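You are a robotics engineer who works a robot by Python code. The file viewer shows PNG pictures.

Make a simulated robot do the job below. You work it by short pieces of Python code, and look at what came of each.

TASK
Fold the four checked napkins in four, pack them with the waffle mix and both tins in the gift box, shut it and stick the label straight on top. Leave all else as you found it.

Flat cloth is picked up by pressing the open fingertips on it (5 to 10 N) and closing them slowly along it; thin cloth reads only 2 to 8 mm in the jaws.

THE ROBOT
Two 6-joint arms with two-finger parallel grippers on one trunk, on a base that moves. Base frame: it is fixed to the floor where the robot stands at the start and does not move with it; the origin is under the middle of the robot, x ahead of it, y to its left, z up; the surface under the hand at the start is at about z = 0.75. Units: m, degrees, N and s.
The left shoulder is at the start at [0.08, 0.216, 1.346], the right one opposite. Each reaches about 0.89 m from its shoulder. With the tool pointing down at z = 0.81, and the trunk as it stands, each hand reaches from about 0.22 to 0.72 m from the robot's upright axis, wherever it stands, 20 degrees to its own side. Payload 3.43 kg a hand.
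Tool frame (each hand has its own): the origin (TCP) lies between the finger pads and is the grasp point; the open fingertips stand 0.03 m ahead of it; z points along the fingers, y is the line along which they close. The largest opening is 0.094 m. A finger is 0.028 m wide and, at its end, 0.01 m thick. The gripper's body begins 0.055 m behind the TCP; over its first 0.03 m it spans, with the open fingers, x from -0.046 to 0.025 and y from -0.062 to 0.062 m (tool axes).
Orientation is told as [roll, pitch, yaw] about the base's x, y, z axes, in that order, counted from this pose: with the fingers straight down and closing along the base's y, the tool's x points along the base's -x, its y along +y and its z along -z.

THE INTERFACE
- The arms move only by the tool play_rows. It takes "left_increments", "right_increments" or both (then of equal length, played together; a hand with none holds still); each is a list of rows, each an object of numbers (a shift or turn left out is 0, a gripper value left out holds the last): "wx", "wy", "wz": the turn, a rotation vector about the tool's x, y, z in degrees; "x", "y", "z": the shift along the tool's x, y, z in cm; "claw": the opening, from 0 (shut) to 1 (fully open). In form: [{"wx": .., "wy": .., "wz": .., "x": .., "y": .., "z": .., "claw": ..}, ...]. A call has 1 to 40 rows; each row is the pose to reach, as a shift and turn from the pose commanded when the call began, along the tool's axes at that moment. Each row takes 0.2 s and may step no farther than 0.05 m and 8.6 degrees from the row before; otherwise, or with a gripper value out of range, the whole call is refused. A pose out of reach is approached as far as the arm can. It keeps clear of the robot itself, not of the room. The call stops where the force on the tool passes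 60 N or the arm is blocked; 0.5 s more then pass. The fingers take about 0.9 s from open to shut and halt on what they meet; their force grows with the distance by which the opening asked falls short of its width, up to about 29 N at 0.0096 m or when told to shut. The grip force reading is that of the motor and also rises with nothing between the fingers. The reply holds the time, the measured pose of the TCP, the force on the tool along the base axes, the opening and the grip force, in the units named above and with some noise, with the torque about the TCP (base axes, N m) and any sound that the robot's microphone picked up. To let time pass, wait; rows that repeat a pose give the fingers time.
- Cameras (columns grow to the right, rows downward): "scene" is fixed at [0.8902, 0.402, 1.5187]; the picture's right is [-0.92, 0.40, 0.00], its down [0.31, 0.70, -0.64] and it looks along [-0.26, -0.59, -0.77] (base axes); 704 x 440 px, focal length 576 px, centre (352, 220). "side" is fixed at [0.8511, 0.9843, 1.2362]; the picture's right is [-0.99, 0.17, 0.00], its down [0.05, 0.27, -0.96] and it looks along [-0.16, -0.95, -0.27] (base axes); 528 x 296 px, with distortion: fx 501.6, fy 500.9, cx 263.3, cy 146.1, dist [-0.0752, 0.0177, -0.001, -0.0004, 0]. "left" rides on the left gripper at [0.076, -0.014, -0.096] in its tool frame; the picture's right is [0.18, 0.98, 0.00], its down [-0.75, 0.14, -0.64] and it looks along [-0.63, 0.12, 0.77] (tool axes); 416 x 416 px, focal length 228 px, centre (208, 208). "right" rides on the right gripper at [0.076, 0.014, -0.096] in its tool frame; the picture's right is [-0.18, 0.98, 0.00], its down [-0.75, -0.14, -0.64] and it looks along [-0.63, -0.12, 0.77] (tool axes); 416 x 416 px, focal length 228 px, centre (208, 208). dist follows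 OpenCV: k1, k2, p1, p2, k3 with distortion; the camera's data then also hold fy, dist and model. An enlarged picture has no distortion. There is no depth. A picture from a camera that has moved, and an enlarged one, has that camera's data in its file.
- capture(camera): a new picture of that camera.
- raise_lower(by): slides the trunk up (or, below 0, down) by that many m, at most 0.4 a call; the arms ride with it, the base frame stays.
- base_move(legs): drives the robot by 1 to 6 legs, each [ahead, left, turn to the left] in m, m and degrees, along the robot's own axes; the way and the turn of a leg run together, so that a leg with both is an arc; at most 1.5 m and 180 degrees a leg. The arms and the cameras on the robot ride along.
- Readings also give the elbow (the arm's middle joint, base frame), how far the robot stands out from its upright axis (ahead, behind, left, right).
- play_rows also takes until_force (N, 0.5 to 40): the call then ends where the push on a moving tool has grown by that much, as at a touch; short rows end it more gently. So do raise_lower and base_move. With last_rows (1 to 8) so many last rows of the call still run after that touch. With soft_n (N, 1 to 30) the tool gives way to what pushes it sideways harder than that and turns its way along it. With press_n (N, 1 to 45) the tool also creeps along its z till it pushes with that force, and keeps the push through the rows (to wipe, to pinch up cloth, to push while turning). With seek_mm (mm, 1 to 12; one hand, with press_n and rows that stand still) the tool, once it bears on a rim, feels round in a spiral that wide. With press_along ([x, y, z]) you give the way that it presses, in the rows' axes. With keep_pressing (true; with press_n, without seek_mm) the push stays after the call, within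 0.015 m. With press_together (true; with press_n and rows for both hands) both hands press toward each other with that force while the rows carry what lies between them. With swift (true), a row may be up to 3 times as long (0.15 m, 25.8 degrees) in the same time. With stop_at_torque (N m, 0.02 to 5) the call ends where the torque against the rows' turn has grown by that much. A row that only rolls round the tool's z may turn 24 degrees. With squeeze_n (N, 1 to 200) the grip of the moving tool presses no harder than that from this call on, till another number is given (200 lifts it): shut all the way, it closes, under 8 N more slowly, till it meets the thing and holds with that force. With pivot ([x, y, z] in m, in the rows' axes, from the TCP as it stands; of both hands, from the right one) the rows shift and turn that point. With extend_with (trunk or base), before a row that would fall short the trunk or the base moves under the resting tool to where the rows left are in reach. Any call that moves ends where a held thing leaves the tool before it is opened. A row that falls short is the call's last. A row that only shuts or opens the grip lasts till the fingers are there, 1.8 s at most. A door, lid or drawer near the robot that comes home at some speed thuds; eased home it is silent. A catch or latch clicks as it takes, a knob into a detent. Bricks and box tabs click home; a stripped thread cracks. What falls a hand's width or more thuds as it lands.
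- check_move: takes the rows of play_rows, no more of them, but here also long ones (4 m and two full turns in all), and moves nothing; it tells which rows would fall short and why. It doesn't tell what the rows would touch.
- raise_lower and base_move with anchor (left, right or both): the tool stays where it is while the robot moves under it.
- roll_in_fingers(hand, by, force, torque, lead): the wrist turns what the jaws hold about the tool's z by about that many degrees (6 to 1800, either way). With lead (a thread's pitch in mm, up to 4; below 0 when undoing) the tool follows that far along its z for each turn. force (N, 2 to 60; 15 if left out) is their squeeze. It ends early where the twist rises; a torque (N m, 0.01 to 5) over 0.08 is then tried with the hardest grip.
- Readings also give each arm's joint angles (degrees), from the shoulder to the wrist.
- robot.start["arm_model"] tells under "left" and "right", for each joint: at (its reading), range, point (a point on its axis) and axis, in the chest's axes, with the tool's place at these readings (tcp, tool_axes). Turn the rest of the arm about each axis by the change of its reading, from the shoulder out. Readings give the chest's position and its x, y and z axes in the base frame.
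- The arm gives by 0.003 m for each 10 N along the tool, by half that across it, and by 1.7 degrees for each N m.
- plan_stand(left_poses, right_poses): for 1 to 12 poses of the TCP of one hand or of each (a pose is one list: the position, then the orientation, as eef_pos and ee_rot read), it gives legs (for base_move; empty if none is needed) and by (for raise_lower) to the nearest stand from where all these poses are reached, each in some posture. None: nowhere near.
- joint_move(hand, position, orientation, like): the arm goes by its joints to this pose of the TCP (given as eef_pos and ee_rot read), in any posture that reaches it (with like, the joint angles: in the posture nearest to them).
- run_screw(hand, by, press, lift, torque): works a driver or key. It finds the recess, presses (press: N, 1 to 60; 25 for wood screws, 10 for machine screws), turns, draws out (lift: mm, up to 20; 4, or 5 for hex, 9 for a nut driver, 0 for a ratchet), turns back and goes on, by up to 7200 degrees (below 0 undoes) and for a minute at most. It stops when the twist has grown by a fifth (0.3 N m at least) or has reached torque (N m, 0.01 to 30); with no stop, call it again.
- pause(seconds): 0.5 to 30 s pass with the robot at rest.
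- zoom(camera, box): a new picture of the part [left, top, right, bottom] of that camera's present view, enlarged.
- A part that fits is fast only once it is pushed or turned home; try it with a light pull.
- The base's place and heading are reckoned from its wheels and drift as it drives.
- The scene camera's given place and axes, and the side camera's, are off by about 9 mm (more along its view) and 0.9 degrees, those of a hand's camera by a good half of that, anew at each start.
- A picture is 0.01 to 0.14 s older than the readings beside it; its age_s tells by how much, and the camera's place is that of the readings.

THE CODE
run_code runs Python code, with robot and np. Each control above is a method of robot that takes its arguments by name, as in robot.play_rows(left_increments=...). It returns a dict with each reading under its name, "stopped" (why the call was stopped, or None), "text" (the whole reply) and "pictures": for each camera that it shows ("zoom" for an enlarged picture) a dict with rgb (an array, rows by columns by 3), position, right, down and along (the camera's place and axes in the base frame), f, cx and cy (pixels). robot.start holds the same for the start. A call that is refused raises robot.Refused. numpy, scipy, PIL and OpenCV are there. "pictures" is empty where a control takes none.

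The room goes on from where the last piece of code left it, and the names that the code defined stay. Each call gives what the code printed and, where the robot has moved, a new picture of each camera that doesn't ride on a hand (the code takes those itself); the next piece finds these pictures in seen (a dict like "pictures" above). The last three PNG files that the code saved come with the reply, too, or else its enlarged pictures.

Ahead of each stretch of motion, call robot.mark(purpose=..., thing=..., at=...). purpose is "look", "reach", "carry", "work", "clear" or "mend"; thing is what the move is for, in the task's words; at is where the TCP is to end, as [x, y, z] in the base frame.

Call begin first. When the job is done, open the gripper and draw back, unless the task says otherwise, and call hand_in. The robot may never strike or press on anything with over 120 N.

Request:
begin()

```text
The code runs in /workdir/runs/start0.
clock: 0.0
left_eef_pos: [0.4947, 0.1108, 0.8911]
left_ee_rot: [0.0, 0.0, 0.0]
left_force: [0.0, 0.0, 0.0]
left_ft_torque: [0.0, 0.0, 0.0]
left_opening: 0.0941
left_gripper_force: 0.0
left_joint angles: [-14.2, 13.7, 0.0, 100.0, 0.0, -113.8, 14.2]
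left_elbow: [0.198, 0.1859, 1.002]
right_eef_pos: [0.4883, -0.3309, 0.8911]
right_ee_rot: [0.0, 0.0, 0.0]
right_force: [0.0, 0.0, 0.0]
right_ft_torque: [0.0, 0.0, 0.0]
right_opening: 0.0941
right_gripper_force: 0.0
right_joint angles: [15.8, 13.2, 0.0, 100.7, 0.0, -114.0, -15.8]
right_elbow: [0.194, -0.248, 1.001]
trunk travel left (down, up): [-0.677, 0.163]
robot x, y, heading: [0.0023, -0.0002, 0.1]
stands out: [0.54, 0.33, 0.3, 0.39]
chest position: [0.0003, -0.0001, 1.3455]
chest axes: [[1.0, 0.0, -0.0002], [0.0, 1.0, 0.0], [0.0002, 0.0, 1.0]]
at 0 s; pictures: scene, side
```

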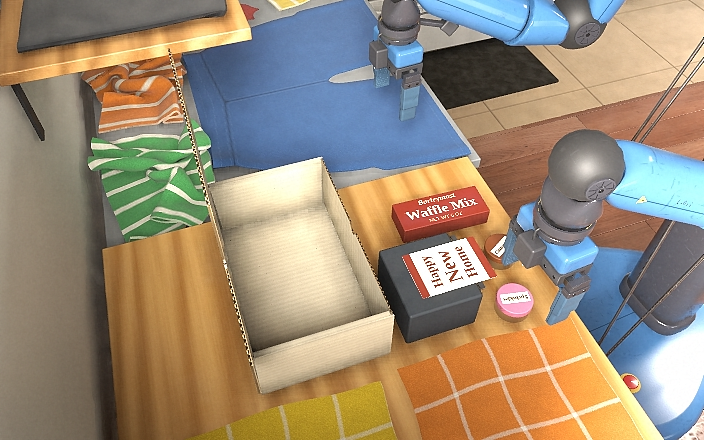

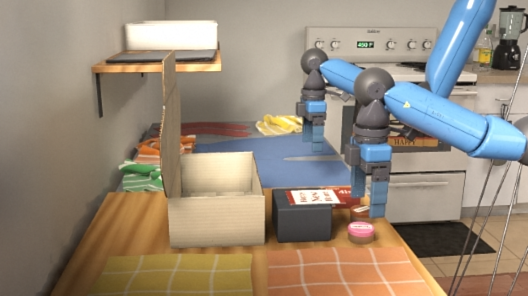

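```python
from PIL import Image
import cv2, json
print(robot.start.keys())
for c in ['scene','side','left','right']:
    r=robot.capture(camera=c)
    p=r['pictures'][c]
    print(c,{k:v for k,v in p.items() if k!='rgb'})
    if c in('left','right'):
        Image.fromarray(p['rgb']).resize((832,832),Image.LANCZOS).save(f'{c}.png')
print(robot.start['arm_model'])
print(r['text'])
```

```text
dict_keys(['stopped', 'text', 'clock', 'left_eef_pos', 'left_ee_rot', 'left_force', 'left_ft_torque', 'left_opening', 'left_gripper_force', 'left_joint angles', 'left_elbow', 'right_eef_pos', 'right_ee_rot', 'right_force', 'right_ft_torque', 'right_opening', 'right_gripper_force', 'right_joint angles', 'right_elbow', 'trunk travel left (down, up)', 'robot x, y, heading', 'stands out', 'chest position', 'chest axes', 'pictures', 'arm_model'])
scene {'position': array([0.8902, 0.402 , 1.5187]), 'right': array([-0.9162,  0.4008,  0.    ]), 'down': array([ 0.3067,  0.7011, -0.6438]), 'along': array([-0.258 , -0.5898, -0.7652]), 'f': 576.2, 'cx': 352.0, 'cy': 220.0, 'age_s': 0.036}
side {'position': array([0.8511, 0.9843, 1.2362]), 'right': array([-0.9857,  0.1684,  0.    ]), 'down': array([ 0.0453,  0.2653, -0.9631]), 'along': array([-0.1622, -0.9493, -0.2692]), 'f': 501.6, 'cx': 263.3, 'cy': 146.1, 'fy': 500.9, 'dist': array([-0.0752,  0.0177, -0.001 , -0.0004,  0.    ]), 'model': 'radial', 'age_s': 0.04}
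left {'position': array([0.4183, 0.0967, 0.9887]), 'right': array([-0.1837,  0.983 ,  0.0011]), 'down': array([0.7547, 0.1403, 0.641 ]), 'along': array([ 0.6299,  0.1185, -0.7676]), 'f': 228.0, 'cx': 208.0, 'cy': 208.0, 'age_s': 0.042}
right {'position': array([ 0.4118, -0.316 ,  0.9872]), 'right': array([1.849e-01, 9.828e-01, 9.000e-04]), 'down': array([ 0.7543, -0.1425,  0.6408]), 'along': array([ 0.6299, -0.1178, -0.7676]), 'f': 228.0, 'cx': 208.0, 'cy': 208.0, 'age_s': 0.042}
{'left': {'at': [-14.19, 13.74, 0.0, 99.99, 0.01, -113.76, 14.2], 'range': [[-107.0, 107.0], [-66.0, 124.0], [0.0, 0.0], [2.0, 147.0], [-164.0, 164.0], [-115.0, 115.0], [-172.0, 172.0]], 'point': [[0.0797, 0.2157, 0.1021], [0.0797, 0.2157, 0.0002], [0.1048, 0.2094, -0.1054], [0.1981, 0.1858, -0.343], [0.3027, 0.1593, -0.336], [0.4943, 0.1108, -0.2491], [0.4943, 0.1108, -0.3191]], 'axis': [[-0.0002, 0.0, 1.0], [-0.2452, -0.9695, 0.0], [0.0, 0.0, 0.0], [-0.2452, -0.9695, 0.0], [-0.8874, 0.2244, -0.4026], [-0.2452, -0.9695, 0.0001], [0.0003, 0.0001, 1.0]], 'slides': [False, False, False, False, False, False, False], 'tcp': [0.4943, 0.1108, -0.4541], 'tool_axes': [[-1.0, 0.0, 0.0003], [0.0, 1.0, -0.0001], [-0.0003, -0.0001, -1.0]]}, 'right': {'at': [15.77, 13.22, 0.0, 100.72, 0.0, -113.95, -15.76], 'range': [[-107.0, 107.0], [-66.0, 124.0], [0.0, 0.0], [2.0, 147.0], [-164.0, 164.0], [-115.0, 115.0], [-172.0, 172.0]], 'point': [[0.0797, -0.2156, 0.1021], [0.0797, -0.2156, 0.0002], [0.1037, -0.2223, -0.1056], [0.1942, -0.2479, -0.3441], [0.298, -0.2772, -0.3367], [0.488, -0.3309, -0.249], [0.488, -0.3309, -0.319]], 'axis': [[0.0002, 0.0, -1.0], [-0.2718, -0.9623, 0.0], [0.0, 0.0, 0.0], [-0.2718, -0.9623, 0.0], [0.8795, -0.2484, 0.4059], [-0.2718, -0.9623, 0.0], [-0.0001, 0.0001, -1.0]], 'slides': [False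, False, False, False, False, False, False], 'tcp': [0.4879, -0.3309, -0.454], 'tool_axes': [[-1.0, 0.0002, 0.0001], [0.0002, 1.0, 0.0001], [-0.0001, 0.0001, -1.0]]}}
taken
at 0 s; pictures: left.png, right.png
```

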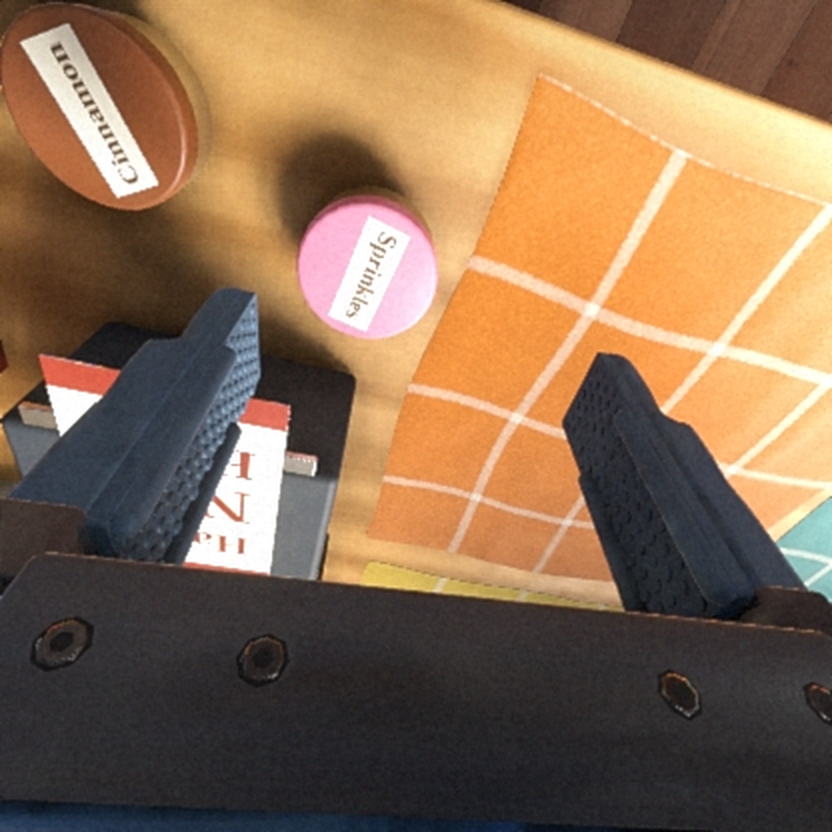

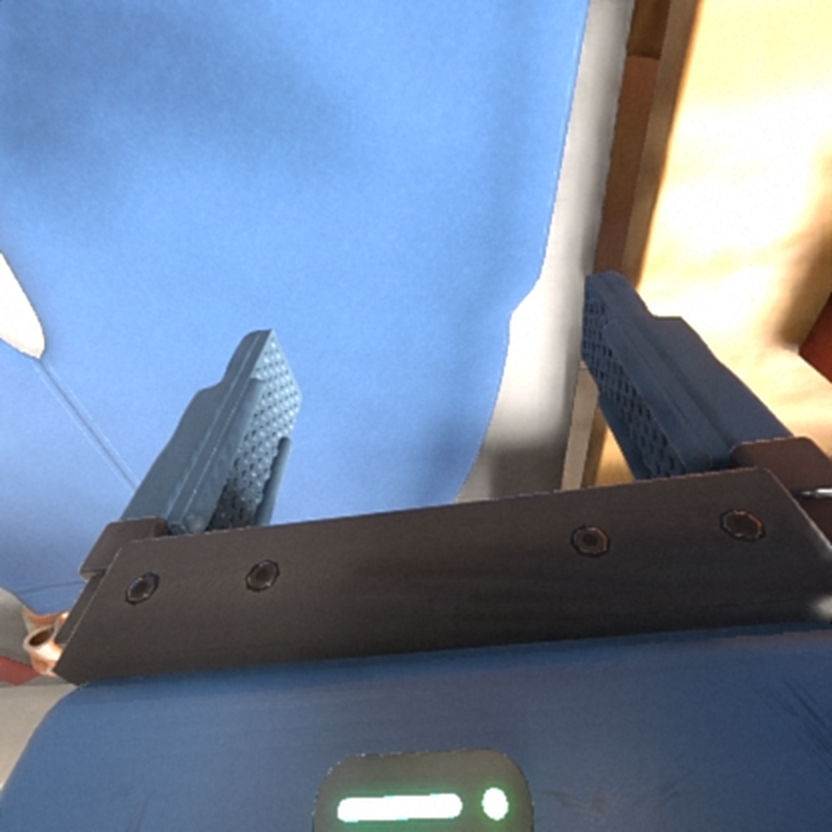

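```python
def zoom(cam,box,name):
    r=robot.zoom(camera=cam,box=box); p=r['pictures']['zoom']
    Image.fromarray(p['rgb']).save(name); print(name,p['rgb'].shape,p['f'],p['cx'],p['cy'])
    return p
z1=zoom('scene',[150,30,420,410],'a.png')
z2=zoom('scene',[360,170,560,360],'b.png')
z3=zoom('side',[140,30,400,270],'c.png')
```

```text
a.png (440, 704, 3) 667.2 407.6 220.0
b.png (440, 704, 3) 1334.4 101.9 115.8
c.png (296, 528, 3) 612.0 255.5 143.0
at 0 s; pictures: a.png, b.png, c.png
```

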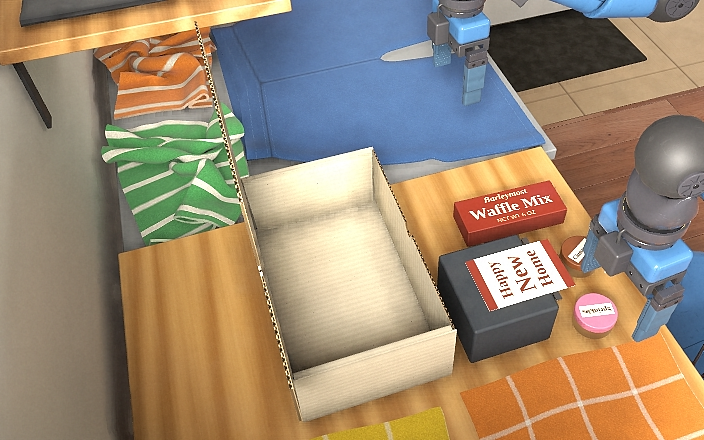

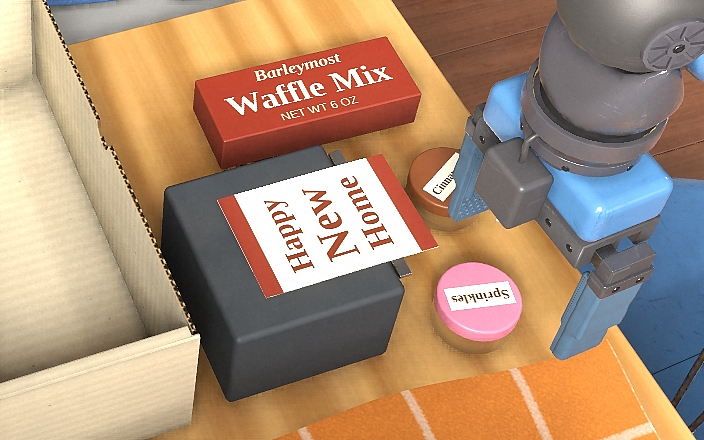

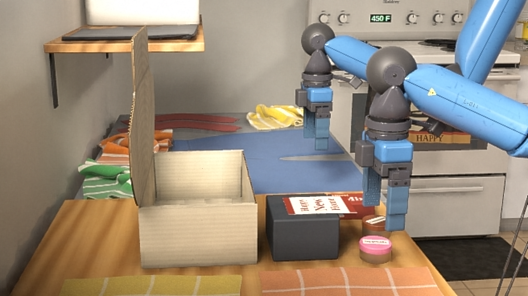

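```python
z1=zoom('side',[130,40,230,130],'a.png')
z2=zoom('side',[150,130,290,255],'b.png')
z3=zoom('scene',[140,30,280,200],'c.png')
```

```text
a.png (296, 528, 3) 1634.1 537.1 348.6
b.png (296, 528, 3) 1178.3 366.4 37.9
c.png (440, 704, 3) 1491.4 719.5 491.8
at 0 s; pictures: a.png, b.png, c.png
```

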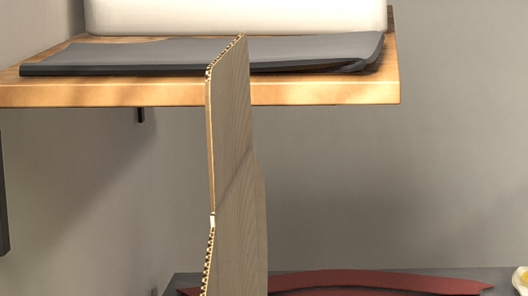

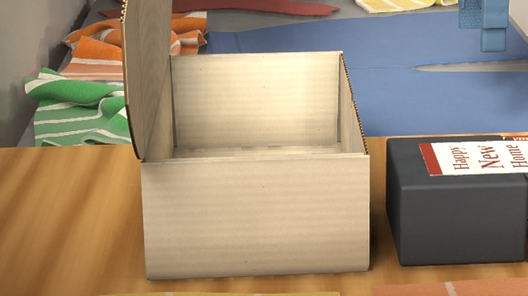

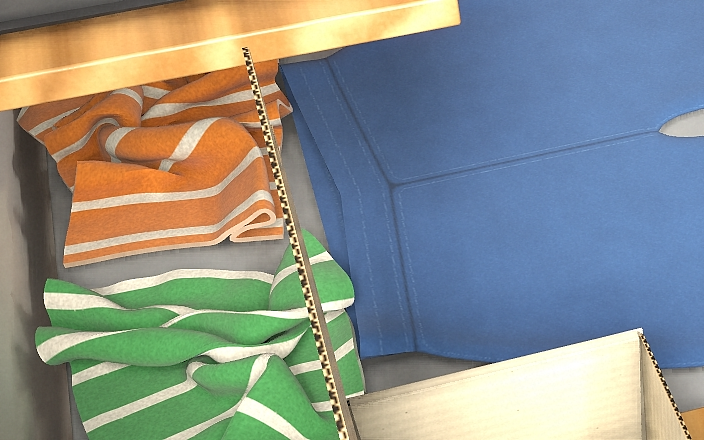

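```python
z1=zoom('scene',[290,140,420,280],'a.png')
z2=zoom('scene',[230,270,420,400],'b.png')
z3=zoom('side',[265,175,395,255],'c.png')
```

```text
a.png (440, 704, 3) 1811.0 342.6 251.4
b.png (440, 704, 3) 1950.3 443.4 -169.2
c.png (296, 528, 3) 1830.3 18.3 -105.9
at 0 s; pictures: a.png, b.png, c.png
```

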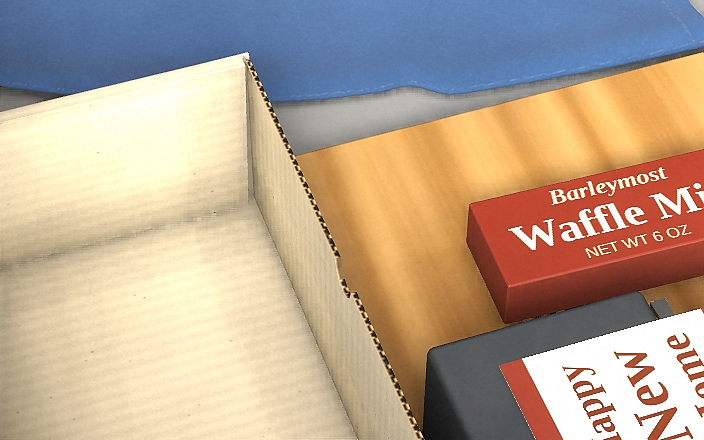

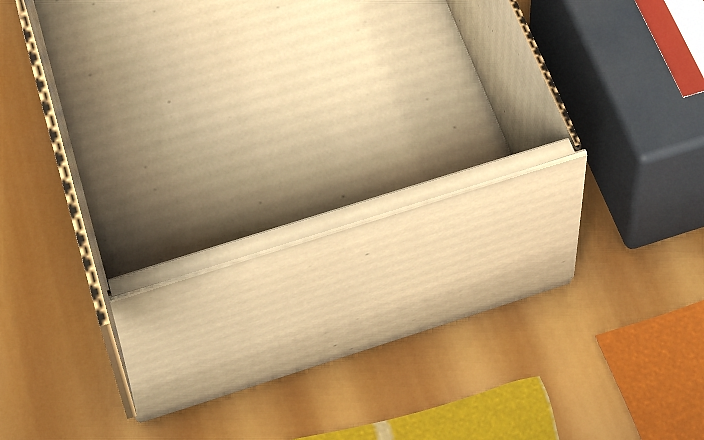

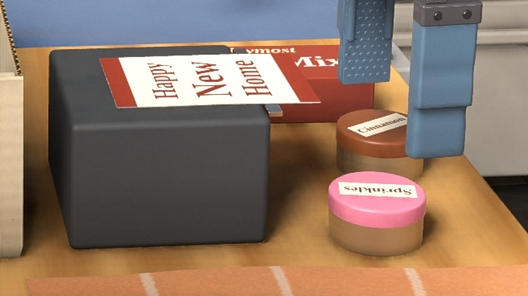

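```python
def ray(p,u,v):
    if 'dist' in p and p.get('dist') is not None:
        K=np.array([[p['f'],0,p['cx']],[0,p.get('fy',p['f']),p['cy']],[0,0,1]])
        n=cv2.undistortPoints(np.array([[[u,v]]],float),K,np.array(p['dist']))[0,0]
    else:
        n=((u-p['cx'])/p['f'],(v-p['cy'])/p.get('fy',p['f']))
    d=np.array(p['along'])+n[0]*np.array(p['right'])+n[1]*np.array(p['down'])
    return np.array(p['position']),d/np.linalg.norm(d)
def onz(p,u,v,z):
    o,d=ray(p,u,v); return o+d*(z-o[2])/d[2]
def proj(p,X):
    X=np.atleast_2d(np.array(X,float))-np.array(p['position'])
    x=X@np.array(p['right']);y=X@np.array(p['down']);z=X@np.array(p['along'])
    a,b=x/z,y/z
    if 'dist' in p and p.get('dist') is not None:
        k1,k2,p1,p2,k3=p['dist'];r2=a*a+b*b;s=1+k1*r2+k2*r2*r2+k3*r2**3
        a,b=a*s+2*p1*a*b+p2*(r2+2*a*a),b*s+p1*(r2+2*b*b)+2*p2*a*b
    return np.squeeze(np.stack([p['cx']+p['f']*a,p['cy']+p.get('fy',p['f'])*b],-1))
def tri(*obs):
    A=np.zeros((3,3));b=np.zeros(3);R=[]
    for p,u,v in obs:
        o,d=ray(p,u,v);M=np.eye(3)-np.outer(d,d);A+=M;b+=M@o;R.append((o,M))
    X=np.linalg.solve(A,b)
    return X.round(4),[round(float(np.linalg.norm(M@(X-o))),4) for o,M in R]
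np.set_printoptions(precision=4,suppress=True)
S=robot.capture(camera='scene')['pictures']['scene'];D=robot.capture(camera='side')['pictures']['side'];L0=robot.capture(camera='left')['pictures']['left'];R0=robot.capture(camera='right')['pictures']['right']
Image.fromarray(S['rgb']).resize((1408,880),Image.LANCZOS).save('a.png')
Image.fromarray(D['rgb']).resize((1584,888),Image.LANCZOS).save('b.png')
print('box near-left top', tri((S,393,315),(D,264,196)))
print('box far-left bottom', tri((S,260,392),(D,170,247)))
print('box near-left bottom', tri((S,391,351),(D,264,244)))
print('box near-right top', tri((S,322,157),(D,253,152)))
print('orange corner', tri((S,573,318),(D,404,247),(L0,270,37)))
print('orange corner2', tri((S,398,369),(D,267,252),(L0,184,269)))
print('yellow corner', tri((S,382,381),(D,252,254),(L0,184,281)))
print('sprinkles', tri((S,515,298),(D,361,229),(L0,184,133)))
```

```text
box near-left top (array([0.6917, 0.0736, 0.8763]), [0.0024, 0.0024])
box far-left bottom (array([0.8785, 0.0552, 0.771 ]), [0.0041, 0.0041])
box near-left bottom (array([0.6894, 0.0716, 0.7711]), [0.0044, 0.0044])
box near-right top (array([ 0.6677, -0.2317,  0.8776]), [0.0024, 0.0024])
orange corner (array([0.4205, 0.14  , 0.7772]), [0.0063, 0.004, 0.0042])
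orange corner2 (array([0.6963, 0.1131, 0.7853]), [0.0078, 0.0105, 0.0072])
yellow corner (array([0.7251, 0.1181, 0.7861]), [0.007, 0.0103, 0.0075])
sprinkles (array([0.4936, 0.0873, 0.7998]), [0.007, 0.0049, 0.0039])
at 0 s; pictures: a.png, b.png
```

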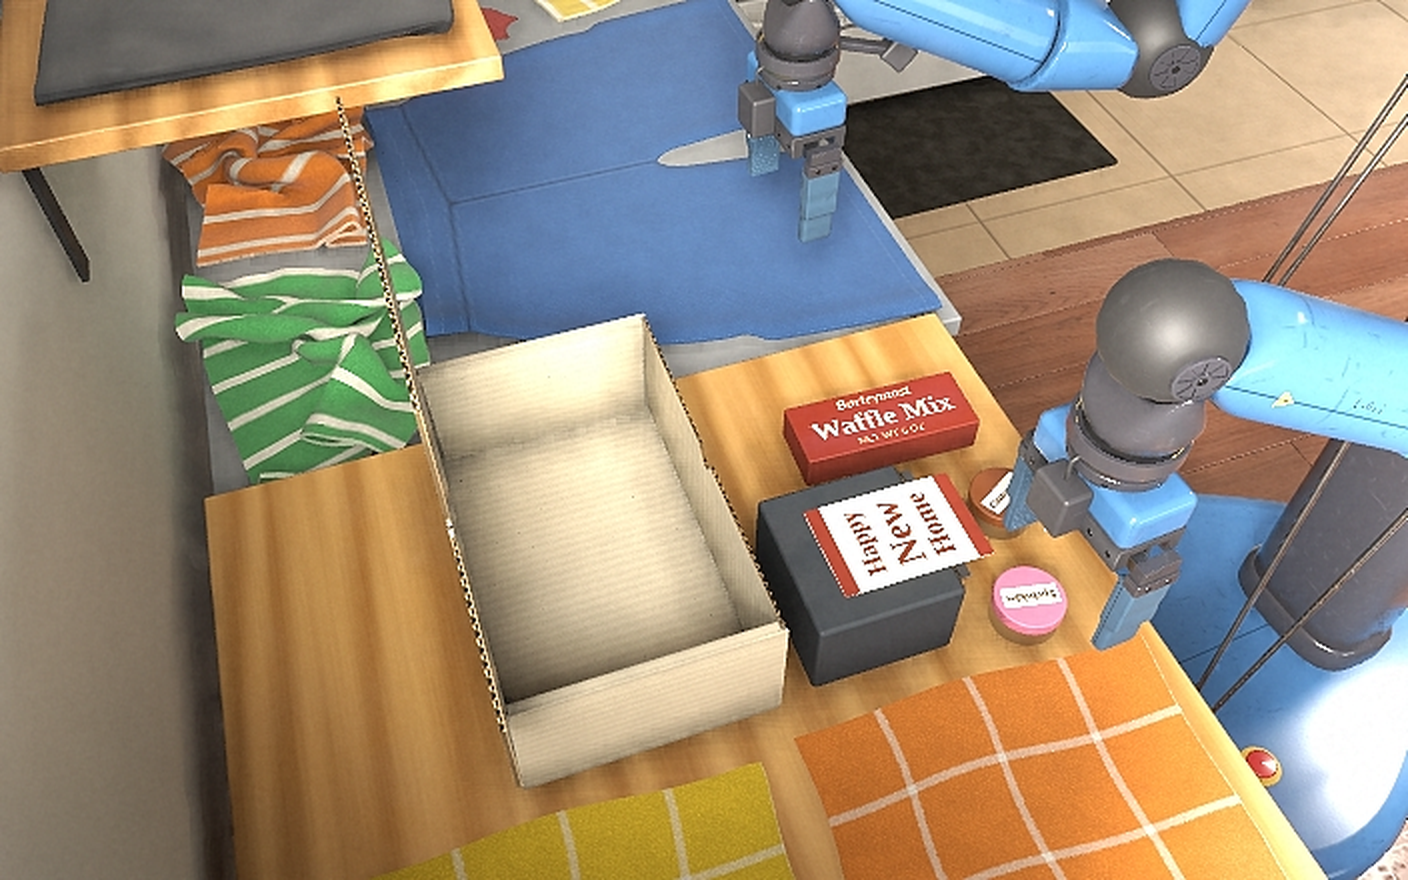

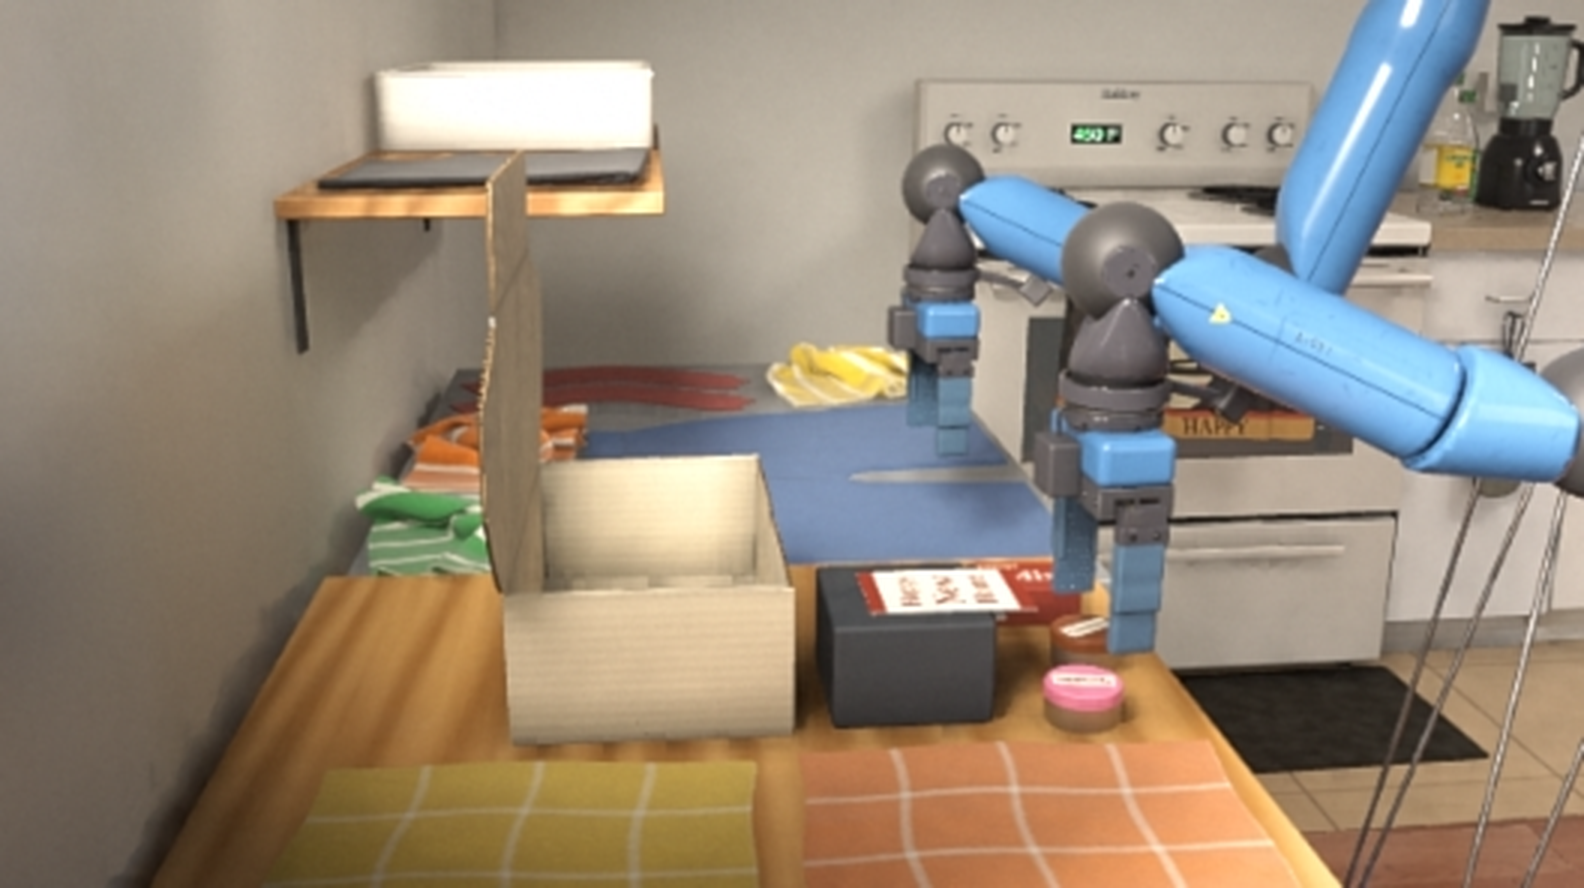

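```python
z1=zoom('side',[130,100,230,210],'a.png')
z2=zoom('scene',[180,170,300,330],'b.png')
z3=zoom('scene',[200,290,320,400],'c.png')
Image.fromarray(z1['rgb']).resize((1056,592),Image.LANCZOS).save('a.png')
```

```text
a.png (296, 528, 3) 1340.5 487.7 123.8
b.png (440, 704, 3) 1584.7 660.0 137.5
c.png (440, 704, 3) 2304.9 720.0 -280.0
at 0 s; pictures: b.png, c.png, a.png
```

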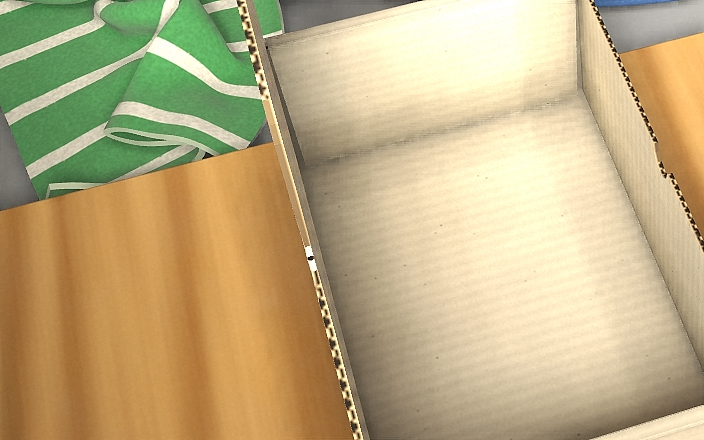

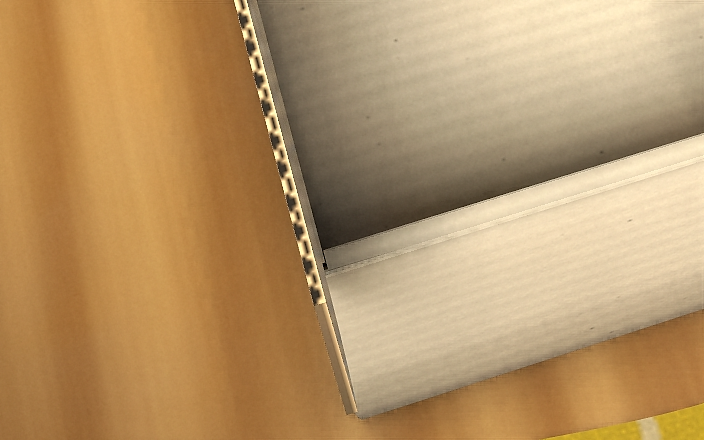

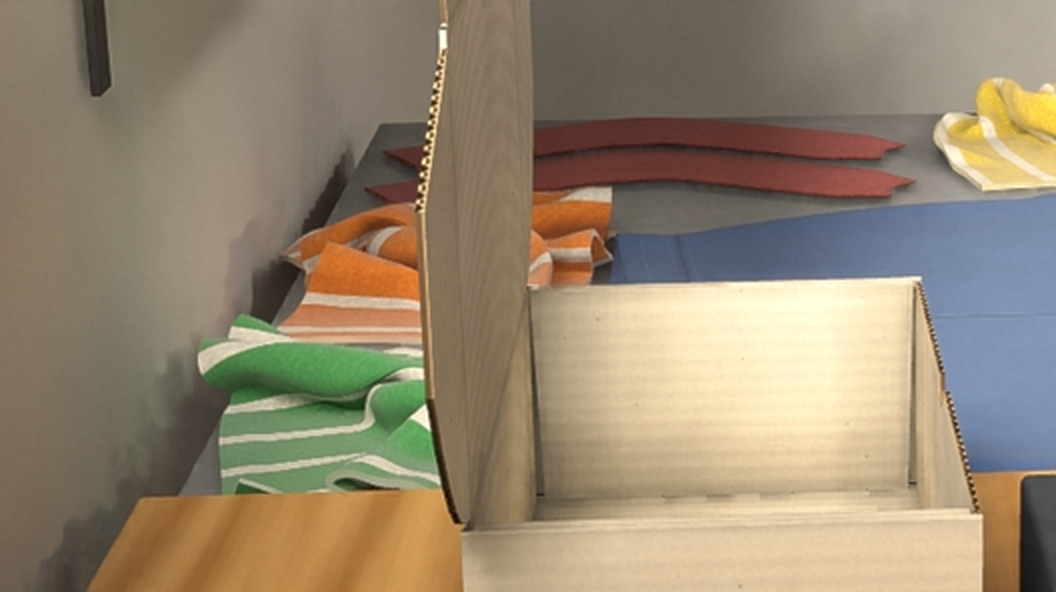

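```python
def topdown(p,z,xr,yr,res=0.001):
    xs=np.arange(xr[1],xr[0],-res);ys=np.arange(yr[1],yr[0],-res)
    X,Y=np.meshgrid(xs,ys,indexing='ij')
    P=np.stack([X.ravel(),Y.ravel(),np.full(X.size,z)],1)
    uv=proj(p,P).reshape(X.shape+(2,)).astype(np.float32)
    zz=((P-np.array(p['position']))@np.array(p['along'])).reshape(X.shape)
    im=cv2.remap(p['rgb'],uv[...,0]-0.5,uv[...,1]-0.5,cv2.INTER_CUBIC)
    im[zz<=0]=0
    return im
def grid(im,xr,yr,res=0.001,step=0.05):
    im=im.copy();ov=im.copy()
    for x in np.arange(np.ceil(xr[0]/step-1e-6)*step,xr[1],step):
        r=int(round((xr[1]-x)/res));cv2.line(ov,(0,r),(im.shape[1],r),(0,255,255),1)
    for y in np.arange(np.ceil(yr[0]/step-1e-6)*step,yr[1],step):
        c=int(round((yr[1]-y)/res));cv2.line(ov,(c,0),(c,im.shape[0]),(0,255,255),1)
    im=cv2.addWeighted(im,0.7,ov,0.3,0)
    for x in np.arange(np.ceil(xr[0]/step-1e-6)*step,xr[1],step):
        r=int(round((xr[1]-x)/res));cv2.putText(im,f'{x:.2f}',(2,r-2),0,0.4,(255,255,255),1)
    for y in np.arange(np.ceil(yr[0]/step-1e-6)*step,yr[1],step):
        c=int(round((yr[1]-y)/res));cv2.putText(im,f'{y:.2f}',(c+2,12),0,0.4,(255,255,255),1)
    return im
def td(p,z,xr,yr,name,res=0.001,step=0.05):
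    im=grid(topdown(p,z,xr,yr,res),xr,yr,res,step);Image.fromarray(im).save(name);return im
xr=(0.3,1.15);yr=(-0.3,0.7)
td(S,0.75,xr,yr,'a.png');td(D,0.75,xr,yr,'b.png');td(L0,0.75,xr,yr,'c.png')
for nm,X in [('Lf+',[0.4947,0.1108+0.052,0.8611]),('Lf-',[0.4947,0.1108-0.052,0.8611]),('Rf+',[0.4883,-0.3309+0.052,0.8611]),('Rf-',[0.4883,-0.3309-0.052,0.8611]),('axis',[0,0,0.3])]:
    print(nm,proj(S,X)*2,proj(D,X)*3,proj(L0,X)*2,proj(R0,X)*2)
```

```text
Lf+ [1115.4862  647.4679] [1129.3577  640.643 ] [566.5193 371.9751] [2807.9054   -9.925 ]
Lf- [1024.7592  527.6735] [1072.3518  581.951 ] [250.351  321.1473] [2083.9798  104.2827]
Rf+ [812.9185 237.4218] [950.1757 448.9951] [-1371.0334    34.2039] [579.7487 323.9393]
Rf- [761.7728 170.4941] [921.3031 419.8534] [-2176.623    -99.1062] [261.7216 375.5266]
axis [1242.9919  629.1945] [1529.6292 1098.4085] [ 381.8998 -969.2815] [  877.7818 -1156.1779]
at 0 s; pictures: a.png, b.png, c.png
```

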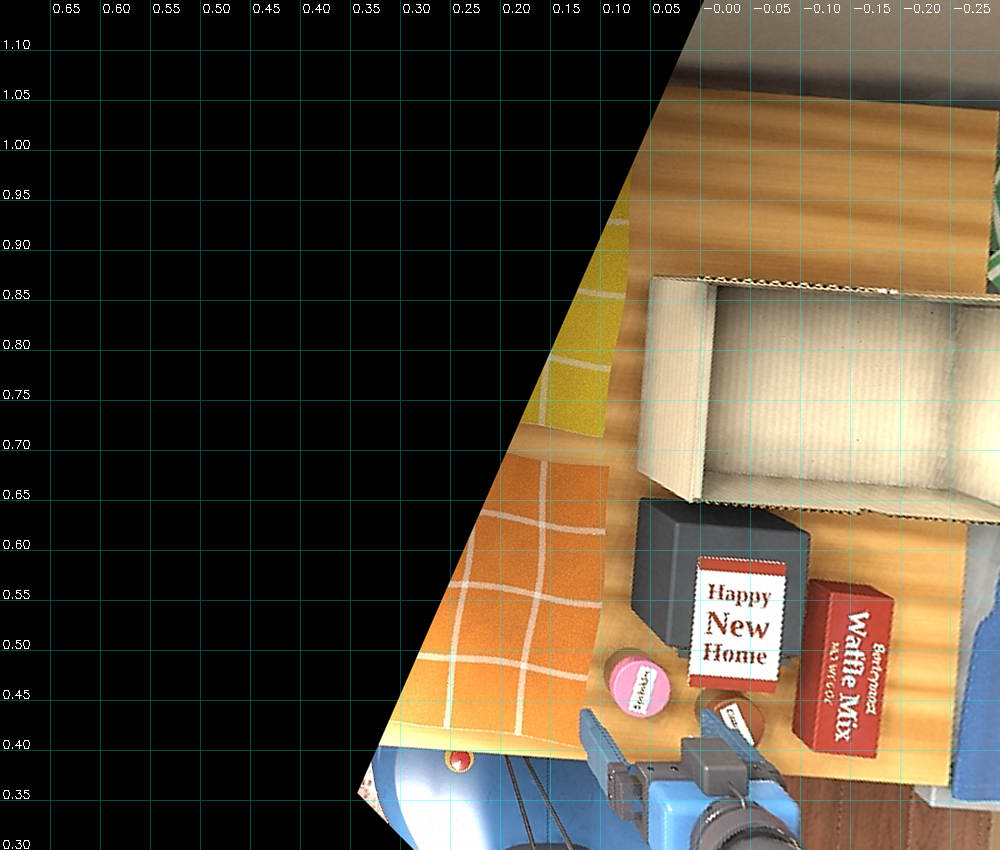

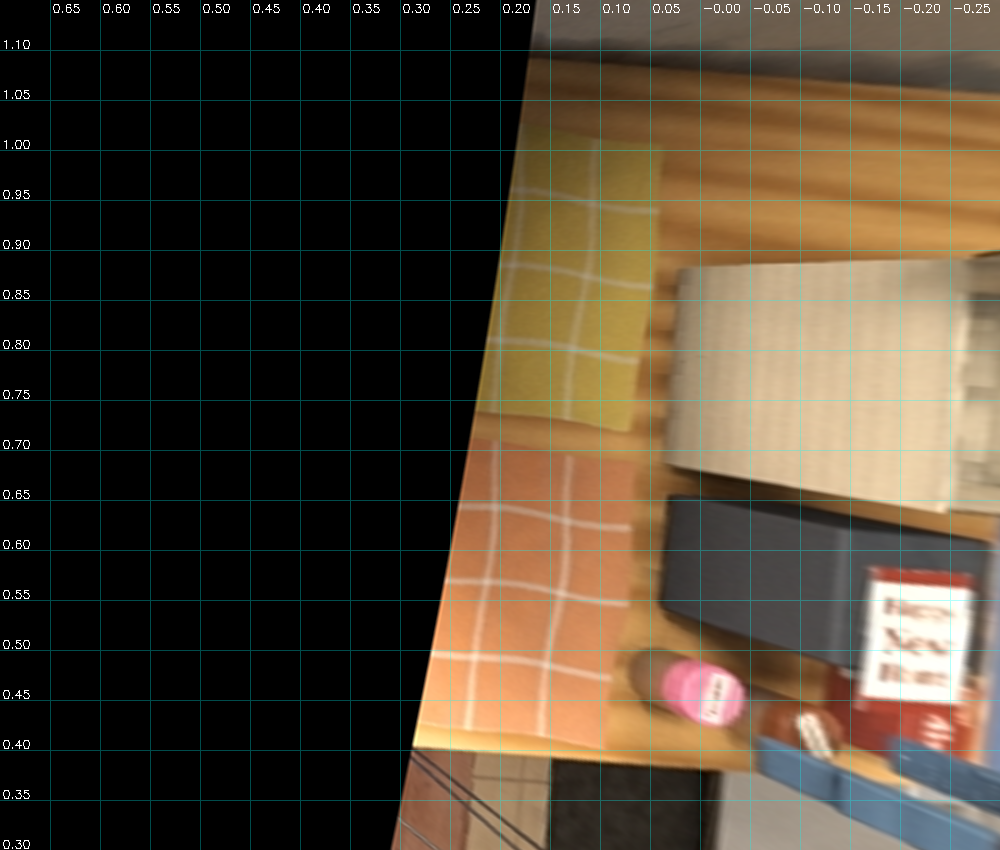

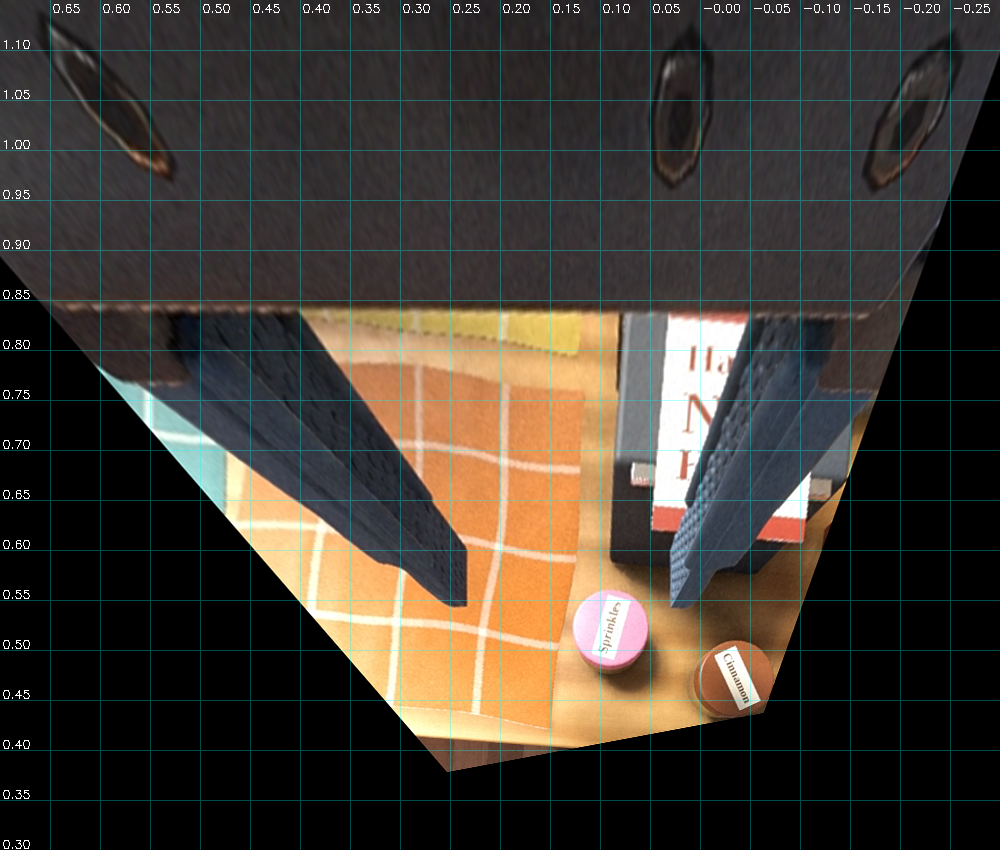

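```python
zb=zoom('scene',[560,220,704,440],'a.png')
td(S,0.22,(-0.4,0.5),(-0.45,0.45),'b.png')
r=robot.zoom(camera='left',box=[60,110,340,250]);ZL=r['pictures']['zoom'];Image.fromarray(ZL['rgb']).resize((1248,1248),Image.LANCZOS).save('c.png');print(ZL['f'],ZL['cx'],ZL['cy'],ZL['rgb'].shape)
```

```text
a.png (440, 704, 3) 1152.5 0.0 0.0
338.7 219.9 249.6 (416, 416, 3)
at 0 s; pictures: a.png, b.png, c.png
```

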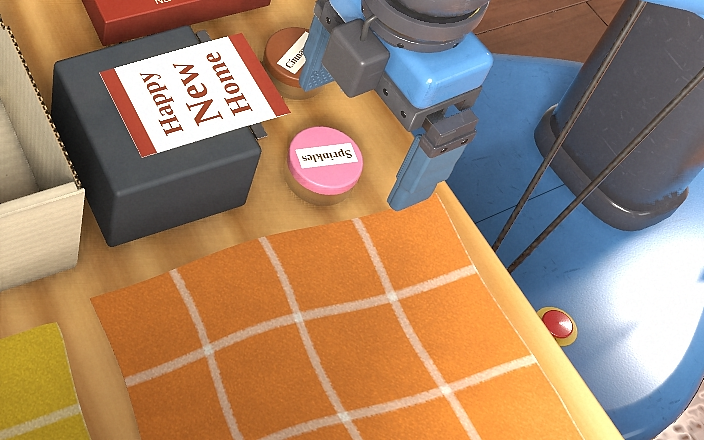

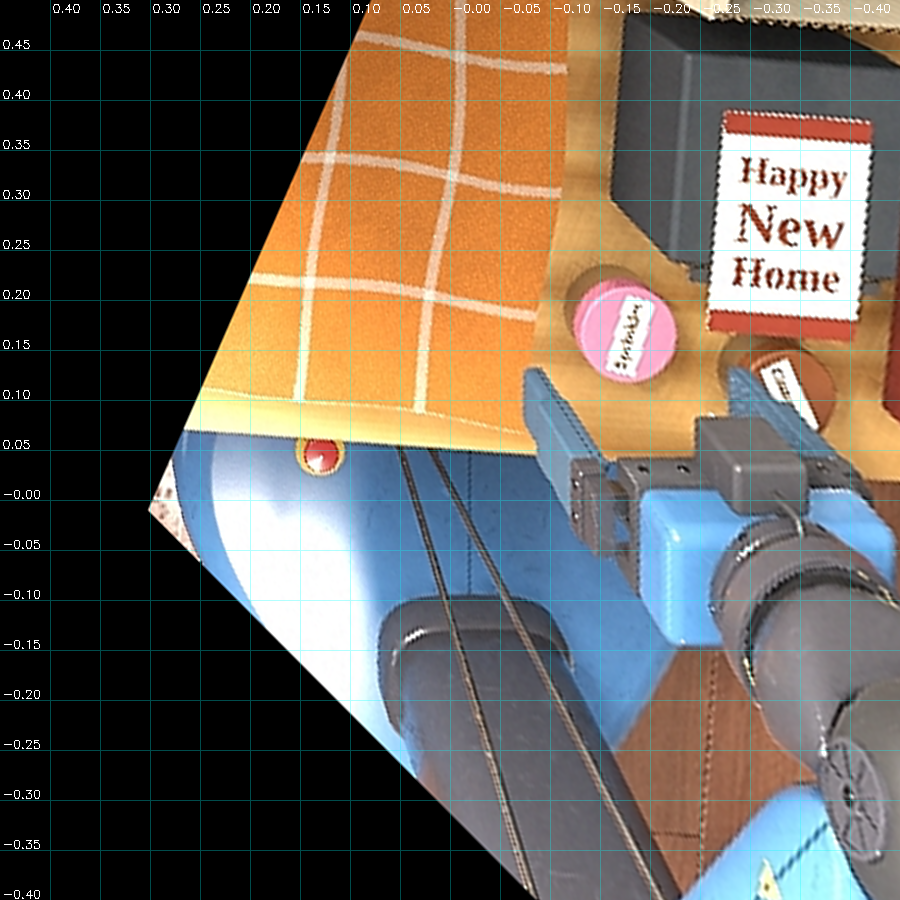

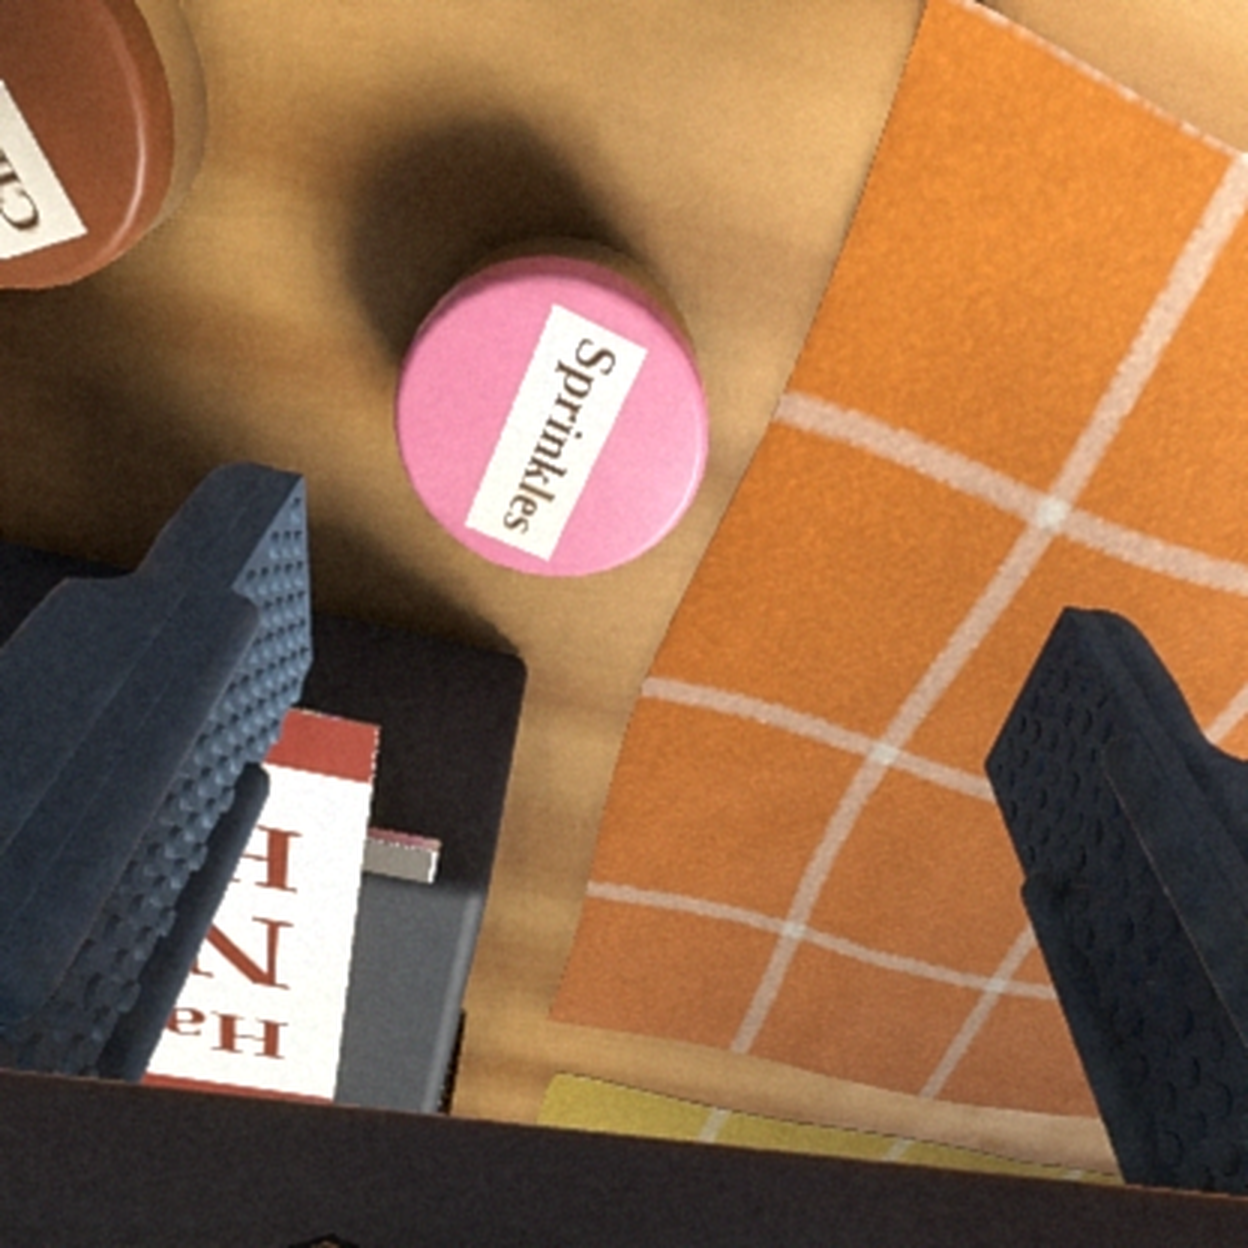

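```python
from scipy.spatial.transform import Rotation as Rot
from scipy.optimize import least_squares
R_base=np.array([[-1,0,0],[0,1,0],[0,0,-1.]])  # tool axes as columns at zero rpy
def rpy2R(e): return Rot.from_euler('xyz',e,degrees=True).as_matrix()@R_base
def R2rpy(R): return Rot.from_matrix(R@R_base.T).as_euler('xyz',degrees=True)
def corr(p,c):
    q=dict(p);M=np.stack([p['right'],p['down'],p['along']],1).astype(float)
    u,_,vt=np.linalg.svd(M);M=u@vt
    q['position']=np.array(p['position'])+M@c[:3]
    M2=M@Rot.from_rotvec(np.radians(c[3:])).as_matrix()
    q['right'],q['down'],q['along']=M2[:,0],M2[:,1],M2[:,2]
    return q
# observations: name -> list of (camkey,pic,u,v)
OBS={};PL=set();FIX={}
def ob(n,key,p,u,v,s=1): OBS.setdefault(n,[]).append((key,p,u/s,v/s))
for n,(u,v) in dict(nr=(540,73),n1=(682,153),r1c1=(593,311),r1c2=(721,348),r1=(472,261),r2=(410,388),r2c1=(517,417),r3=(383,479),r3c1=(477,496),r3c2=(568,522),fr=(366,538),f1=(452,550),ynr=(368,562),lnr=(38,354),lnl=(290,404)).items(): ob(n,'left',L0,u,v,2)
for n,(u,v) in dict(n1=(1178,711),r1c1=(1097,736),r1c2=(1147,831),r1=(1062,659),r2=(968,677),r2c1=(1003,757),r2c2=(1047,856),r3=(879,711),r3c1=(913,790),fr=(796,738),f1=(830,822),ynr=(762,763),lnr=(947,475),lnl=(993,553),lfr=(805,513),lfl=(849,596),bnlt=(786,628),bnrt=(644,314),bflb=(521,786),tfr=(205,497),lidtr=(339,98)).items(): ob(n,'scene',S,u,v,2)
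for n,(u,v) in dict(nr=(1209,741),r1=(1113,745),r2=(1002,742),r3=(895,750),fr=(803,755),r1c1=(1133,791),r2c1=(1016,790),r3c1=(906,795),f1=(805,802),n1=(1236,786),r1c2=(1161,846),r2c2=(1031,847),r3c2=(909,854),ynr=(755,762),bnlt=(794,589),bnrt=(759,455),bflb=(511,744),tfr=(326,576),lnl=(1036,610),lfl=(870,614),lfr=(855,573),lidtr=(523,152)).items(): ob(n,'side',D,u,v,3)
PL={'nr','n1','r1c1','r1c2','r1','r2','r2c1','r3','r3c1','r3c2','r2c2','fr','f1','ynr'}
# fingertips in left zoom
for n,X,uv in [('a',[-0.0125,-0.047],(303,473)),('b',[0.0125,-0.047],(311,664)),('c',[-0.0125,0.047],(1064,608)),('d',[0.0125,0.047],(984,766))]:
    print(n,proj(ZL,[0.4947+X[0],0.1108+X[1],0.8611])*3,uv)
def BA(keys=('scene','side','left'),verbose=True):
    names=[n for n in OBS if n not in FIX]
    X0=np.array([tri(*[(p,u,v) for k,p,u,v in OBS[n]])[0] for n in names])
    sig={'scene':[.006,.006,.01,.6,.6,.6],'side':[.006,.006,.01,.6,.6,.6],'left':[.003,.003,.005,.35,.35,.35],'right':[.003,.003,.005,.35,.35,.35]}
    def f(x):
        C={k:x[6*i:6*i+6] for i,k in enumerate(keys)};zt=x[6*len(keys)];X=x[6*len(keys)+1:].reshape(-1,3)
        res=[C[k]/np.array(sig[k]) for k in keys]
        for n,P in list(zip(names,X))+list(FIX.items()):
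            for k,p,u,v in OBS[n]: res.append((proj(corr(p,C[k]),P)-[u,v])/0.7)
            if n in PL: res.append([(P[2]-zt)/0.0007])
        return np.concatenate(res)
    x0=np.concatenate([np.zeros(6*len(keys)),[0.77],X0.ravel()])
    s=least_squares(f,x0,loss='soft_l1')
    x=s.x;C={k:x[6*i:6*i+6] for i,k in enumerate(keys)}
    cov=np.linalg.inv(s.jac.T@s.jac)
    print('zt',x[6*len(keys)],np.sqrt(cov[6*len(keys),6*len(keys)]),'rms',np.sqrt(np.mean(s.fun**2)))
    for k in C: print(k,C[k])
    P=dict(zip(names,x[6*len(keys)+1:].reshape(-1,3)))
    if verbose:
        for n in P: print(n,P[n])
    return C,P
CC,PP=BA()
```

```text
a [325.1342 459.9129] (303, 473)
b [329.1472 618.0021] (311, 664)
c [996.3292 574.1787] (1064, 608)
d [934.49   710.1791] (984, 766)
zt 0.7929860240701508 0.005369300211920132 rms 0.6148914069500118
scene [ 0.0001 -0.0017 -0.02    0.0778  0.0976  0.1825]
side [ 0.0045 -0.0012  0.0042  0.8448 -0.0966 -0.0038]
left [-0.0001  0.      0.0061  0.0902  0.0573  0.3642]
nr [0.4238 0.1411 0.7929]
n1 [0.4369 0.2016 0.7925]
r1c1 [0.5022 0.1955 0.7931]
r1c2 [0.5101 0.2647 0.7933]
r1 [0.4895 0.1351 0.7932]
r2 [0.5597 0.1203 0.7934]
r2c1 [0.5698 0.1817 0.7928]
r3 [0.6309 0.1167 0.793 ]
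r3c1 [0.638  0.1774 0.7928]
r3c2 [0.653  0.2454 0.7929]
fr [0.6928 0.1124 0.7931]
f1 [0.6994 0.1747 0.7928]
ynr [0.7227 0.1183 0.793 ]
lnr [ 0.5154 -0.0014  0.865 ]
lnl [0.5227 0.0732 0.8642]
r2c2 [0.5823 0.2507 0.7931]
lfr [ 0.6306 -0.0085  0.8705]
lfl [0.6344 0.0644 0.8678]
bnlt [0.6925 0.0838 0.8957]
bnrt [ 0.6706 -0.213   0.9037]
bflb [0.8775 0.0686 0.7935]
tfr [ 1.0344 -0.2611  0.8009]
lidtr [ 0.8536 -0.1996  1.1562]
at 0 s; pictures: none, as the robot has not moved
```

```python
ZS1=zoom('scene',[490,230,610,335],'a.png');ZS2=zoom('scene',[345,40,465,130],'b.png');ZD=zoom('side',[290,110,420,225],'c.png')
Image.fromarray(ZD['rgb']).resize((1584,888),Image.LANCZOS).save('c.png')
```

```text
a.png (440, 704, 3) 2414.7 -477.7 -41.9
b.png (440, 704, 3) 2817.2 92.9 880.0
c.png (296, 528, 3) 1279.0 28.1 92.6
at 0 s; pictures: a.png, b.png, c.png
```

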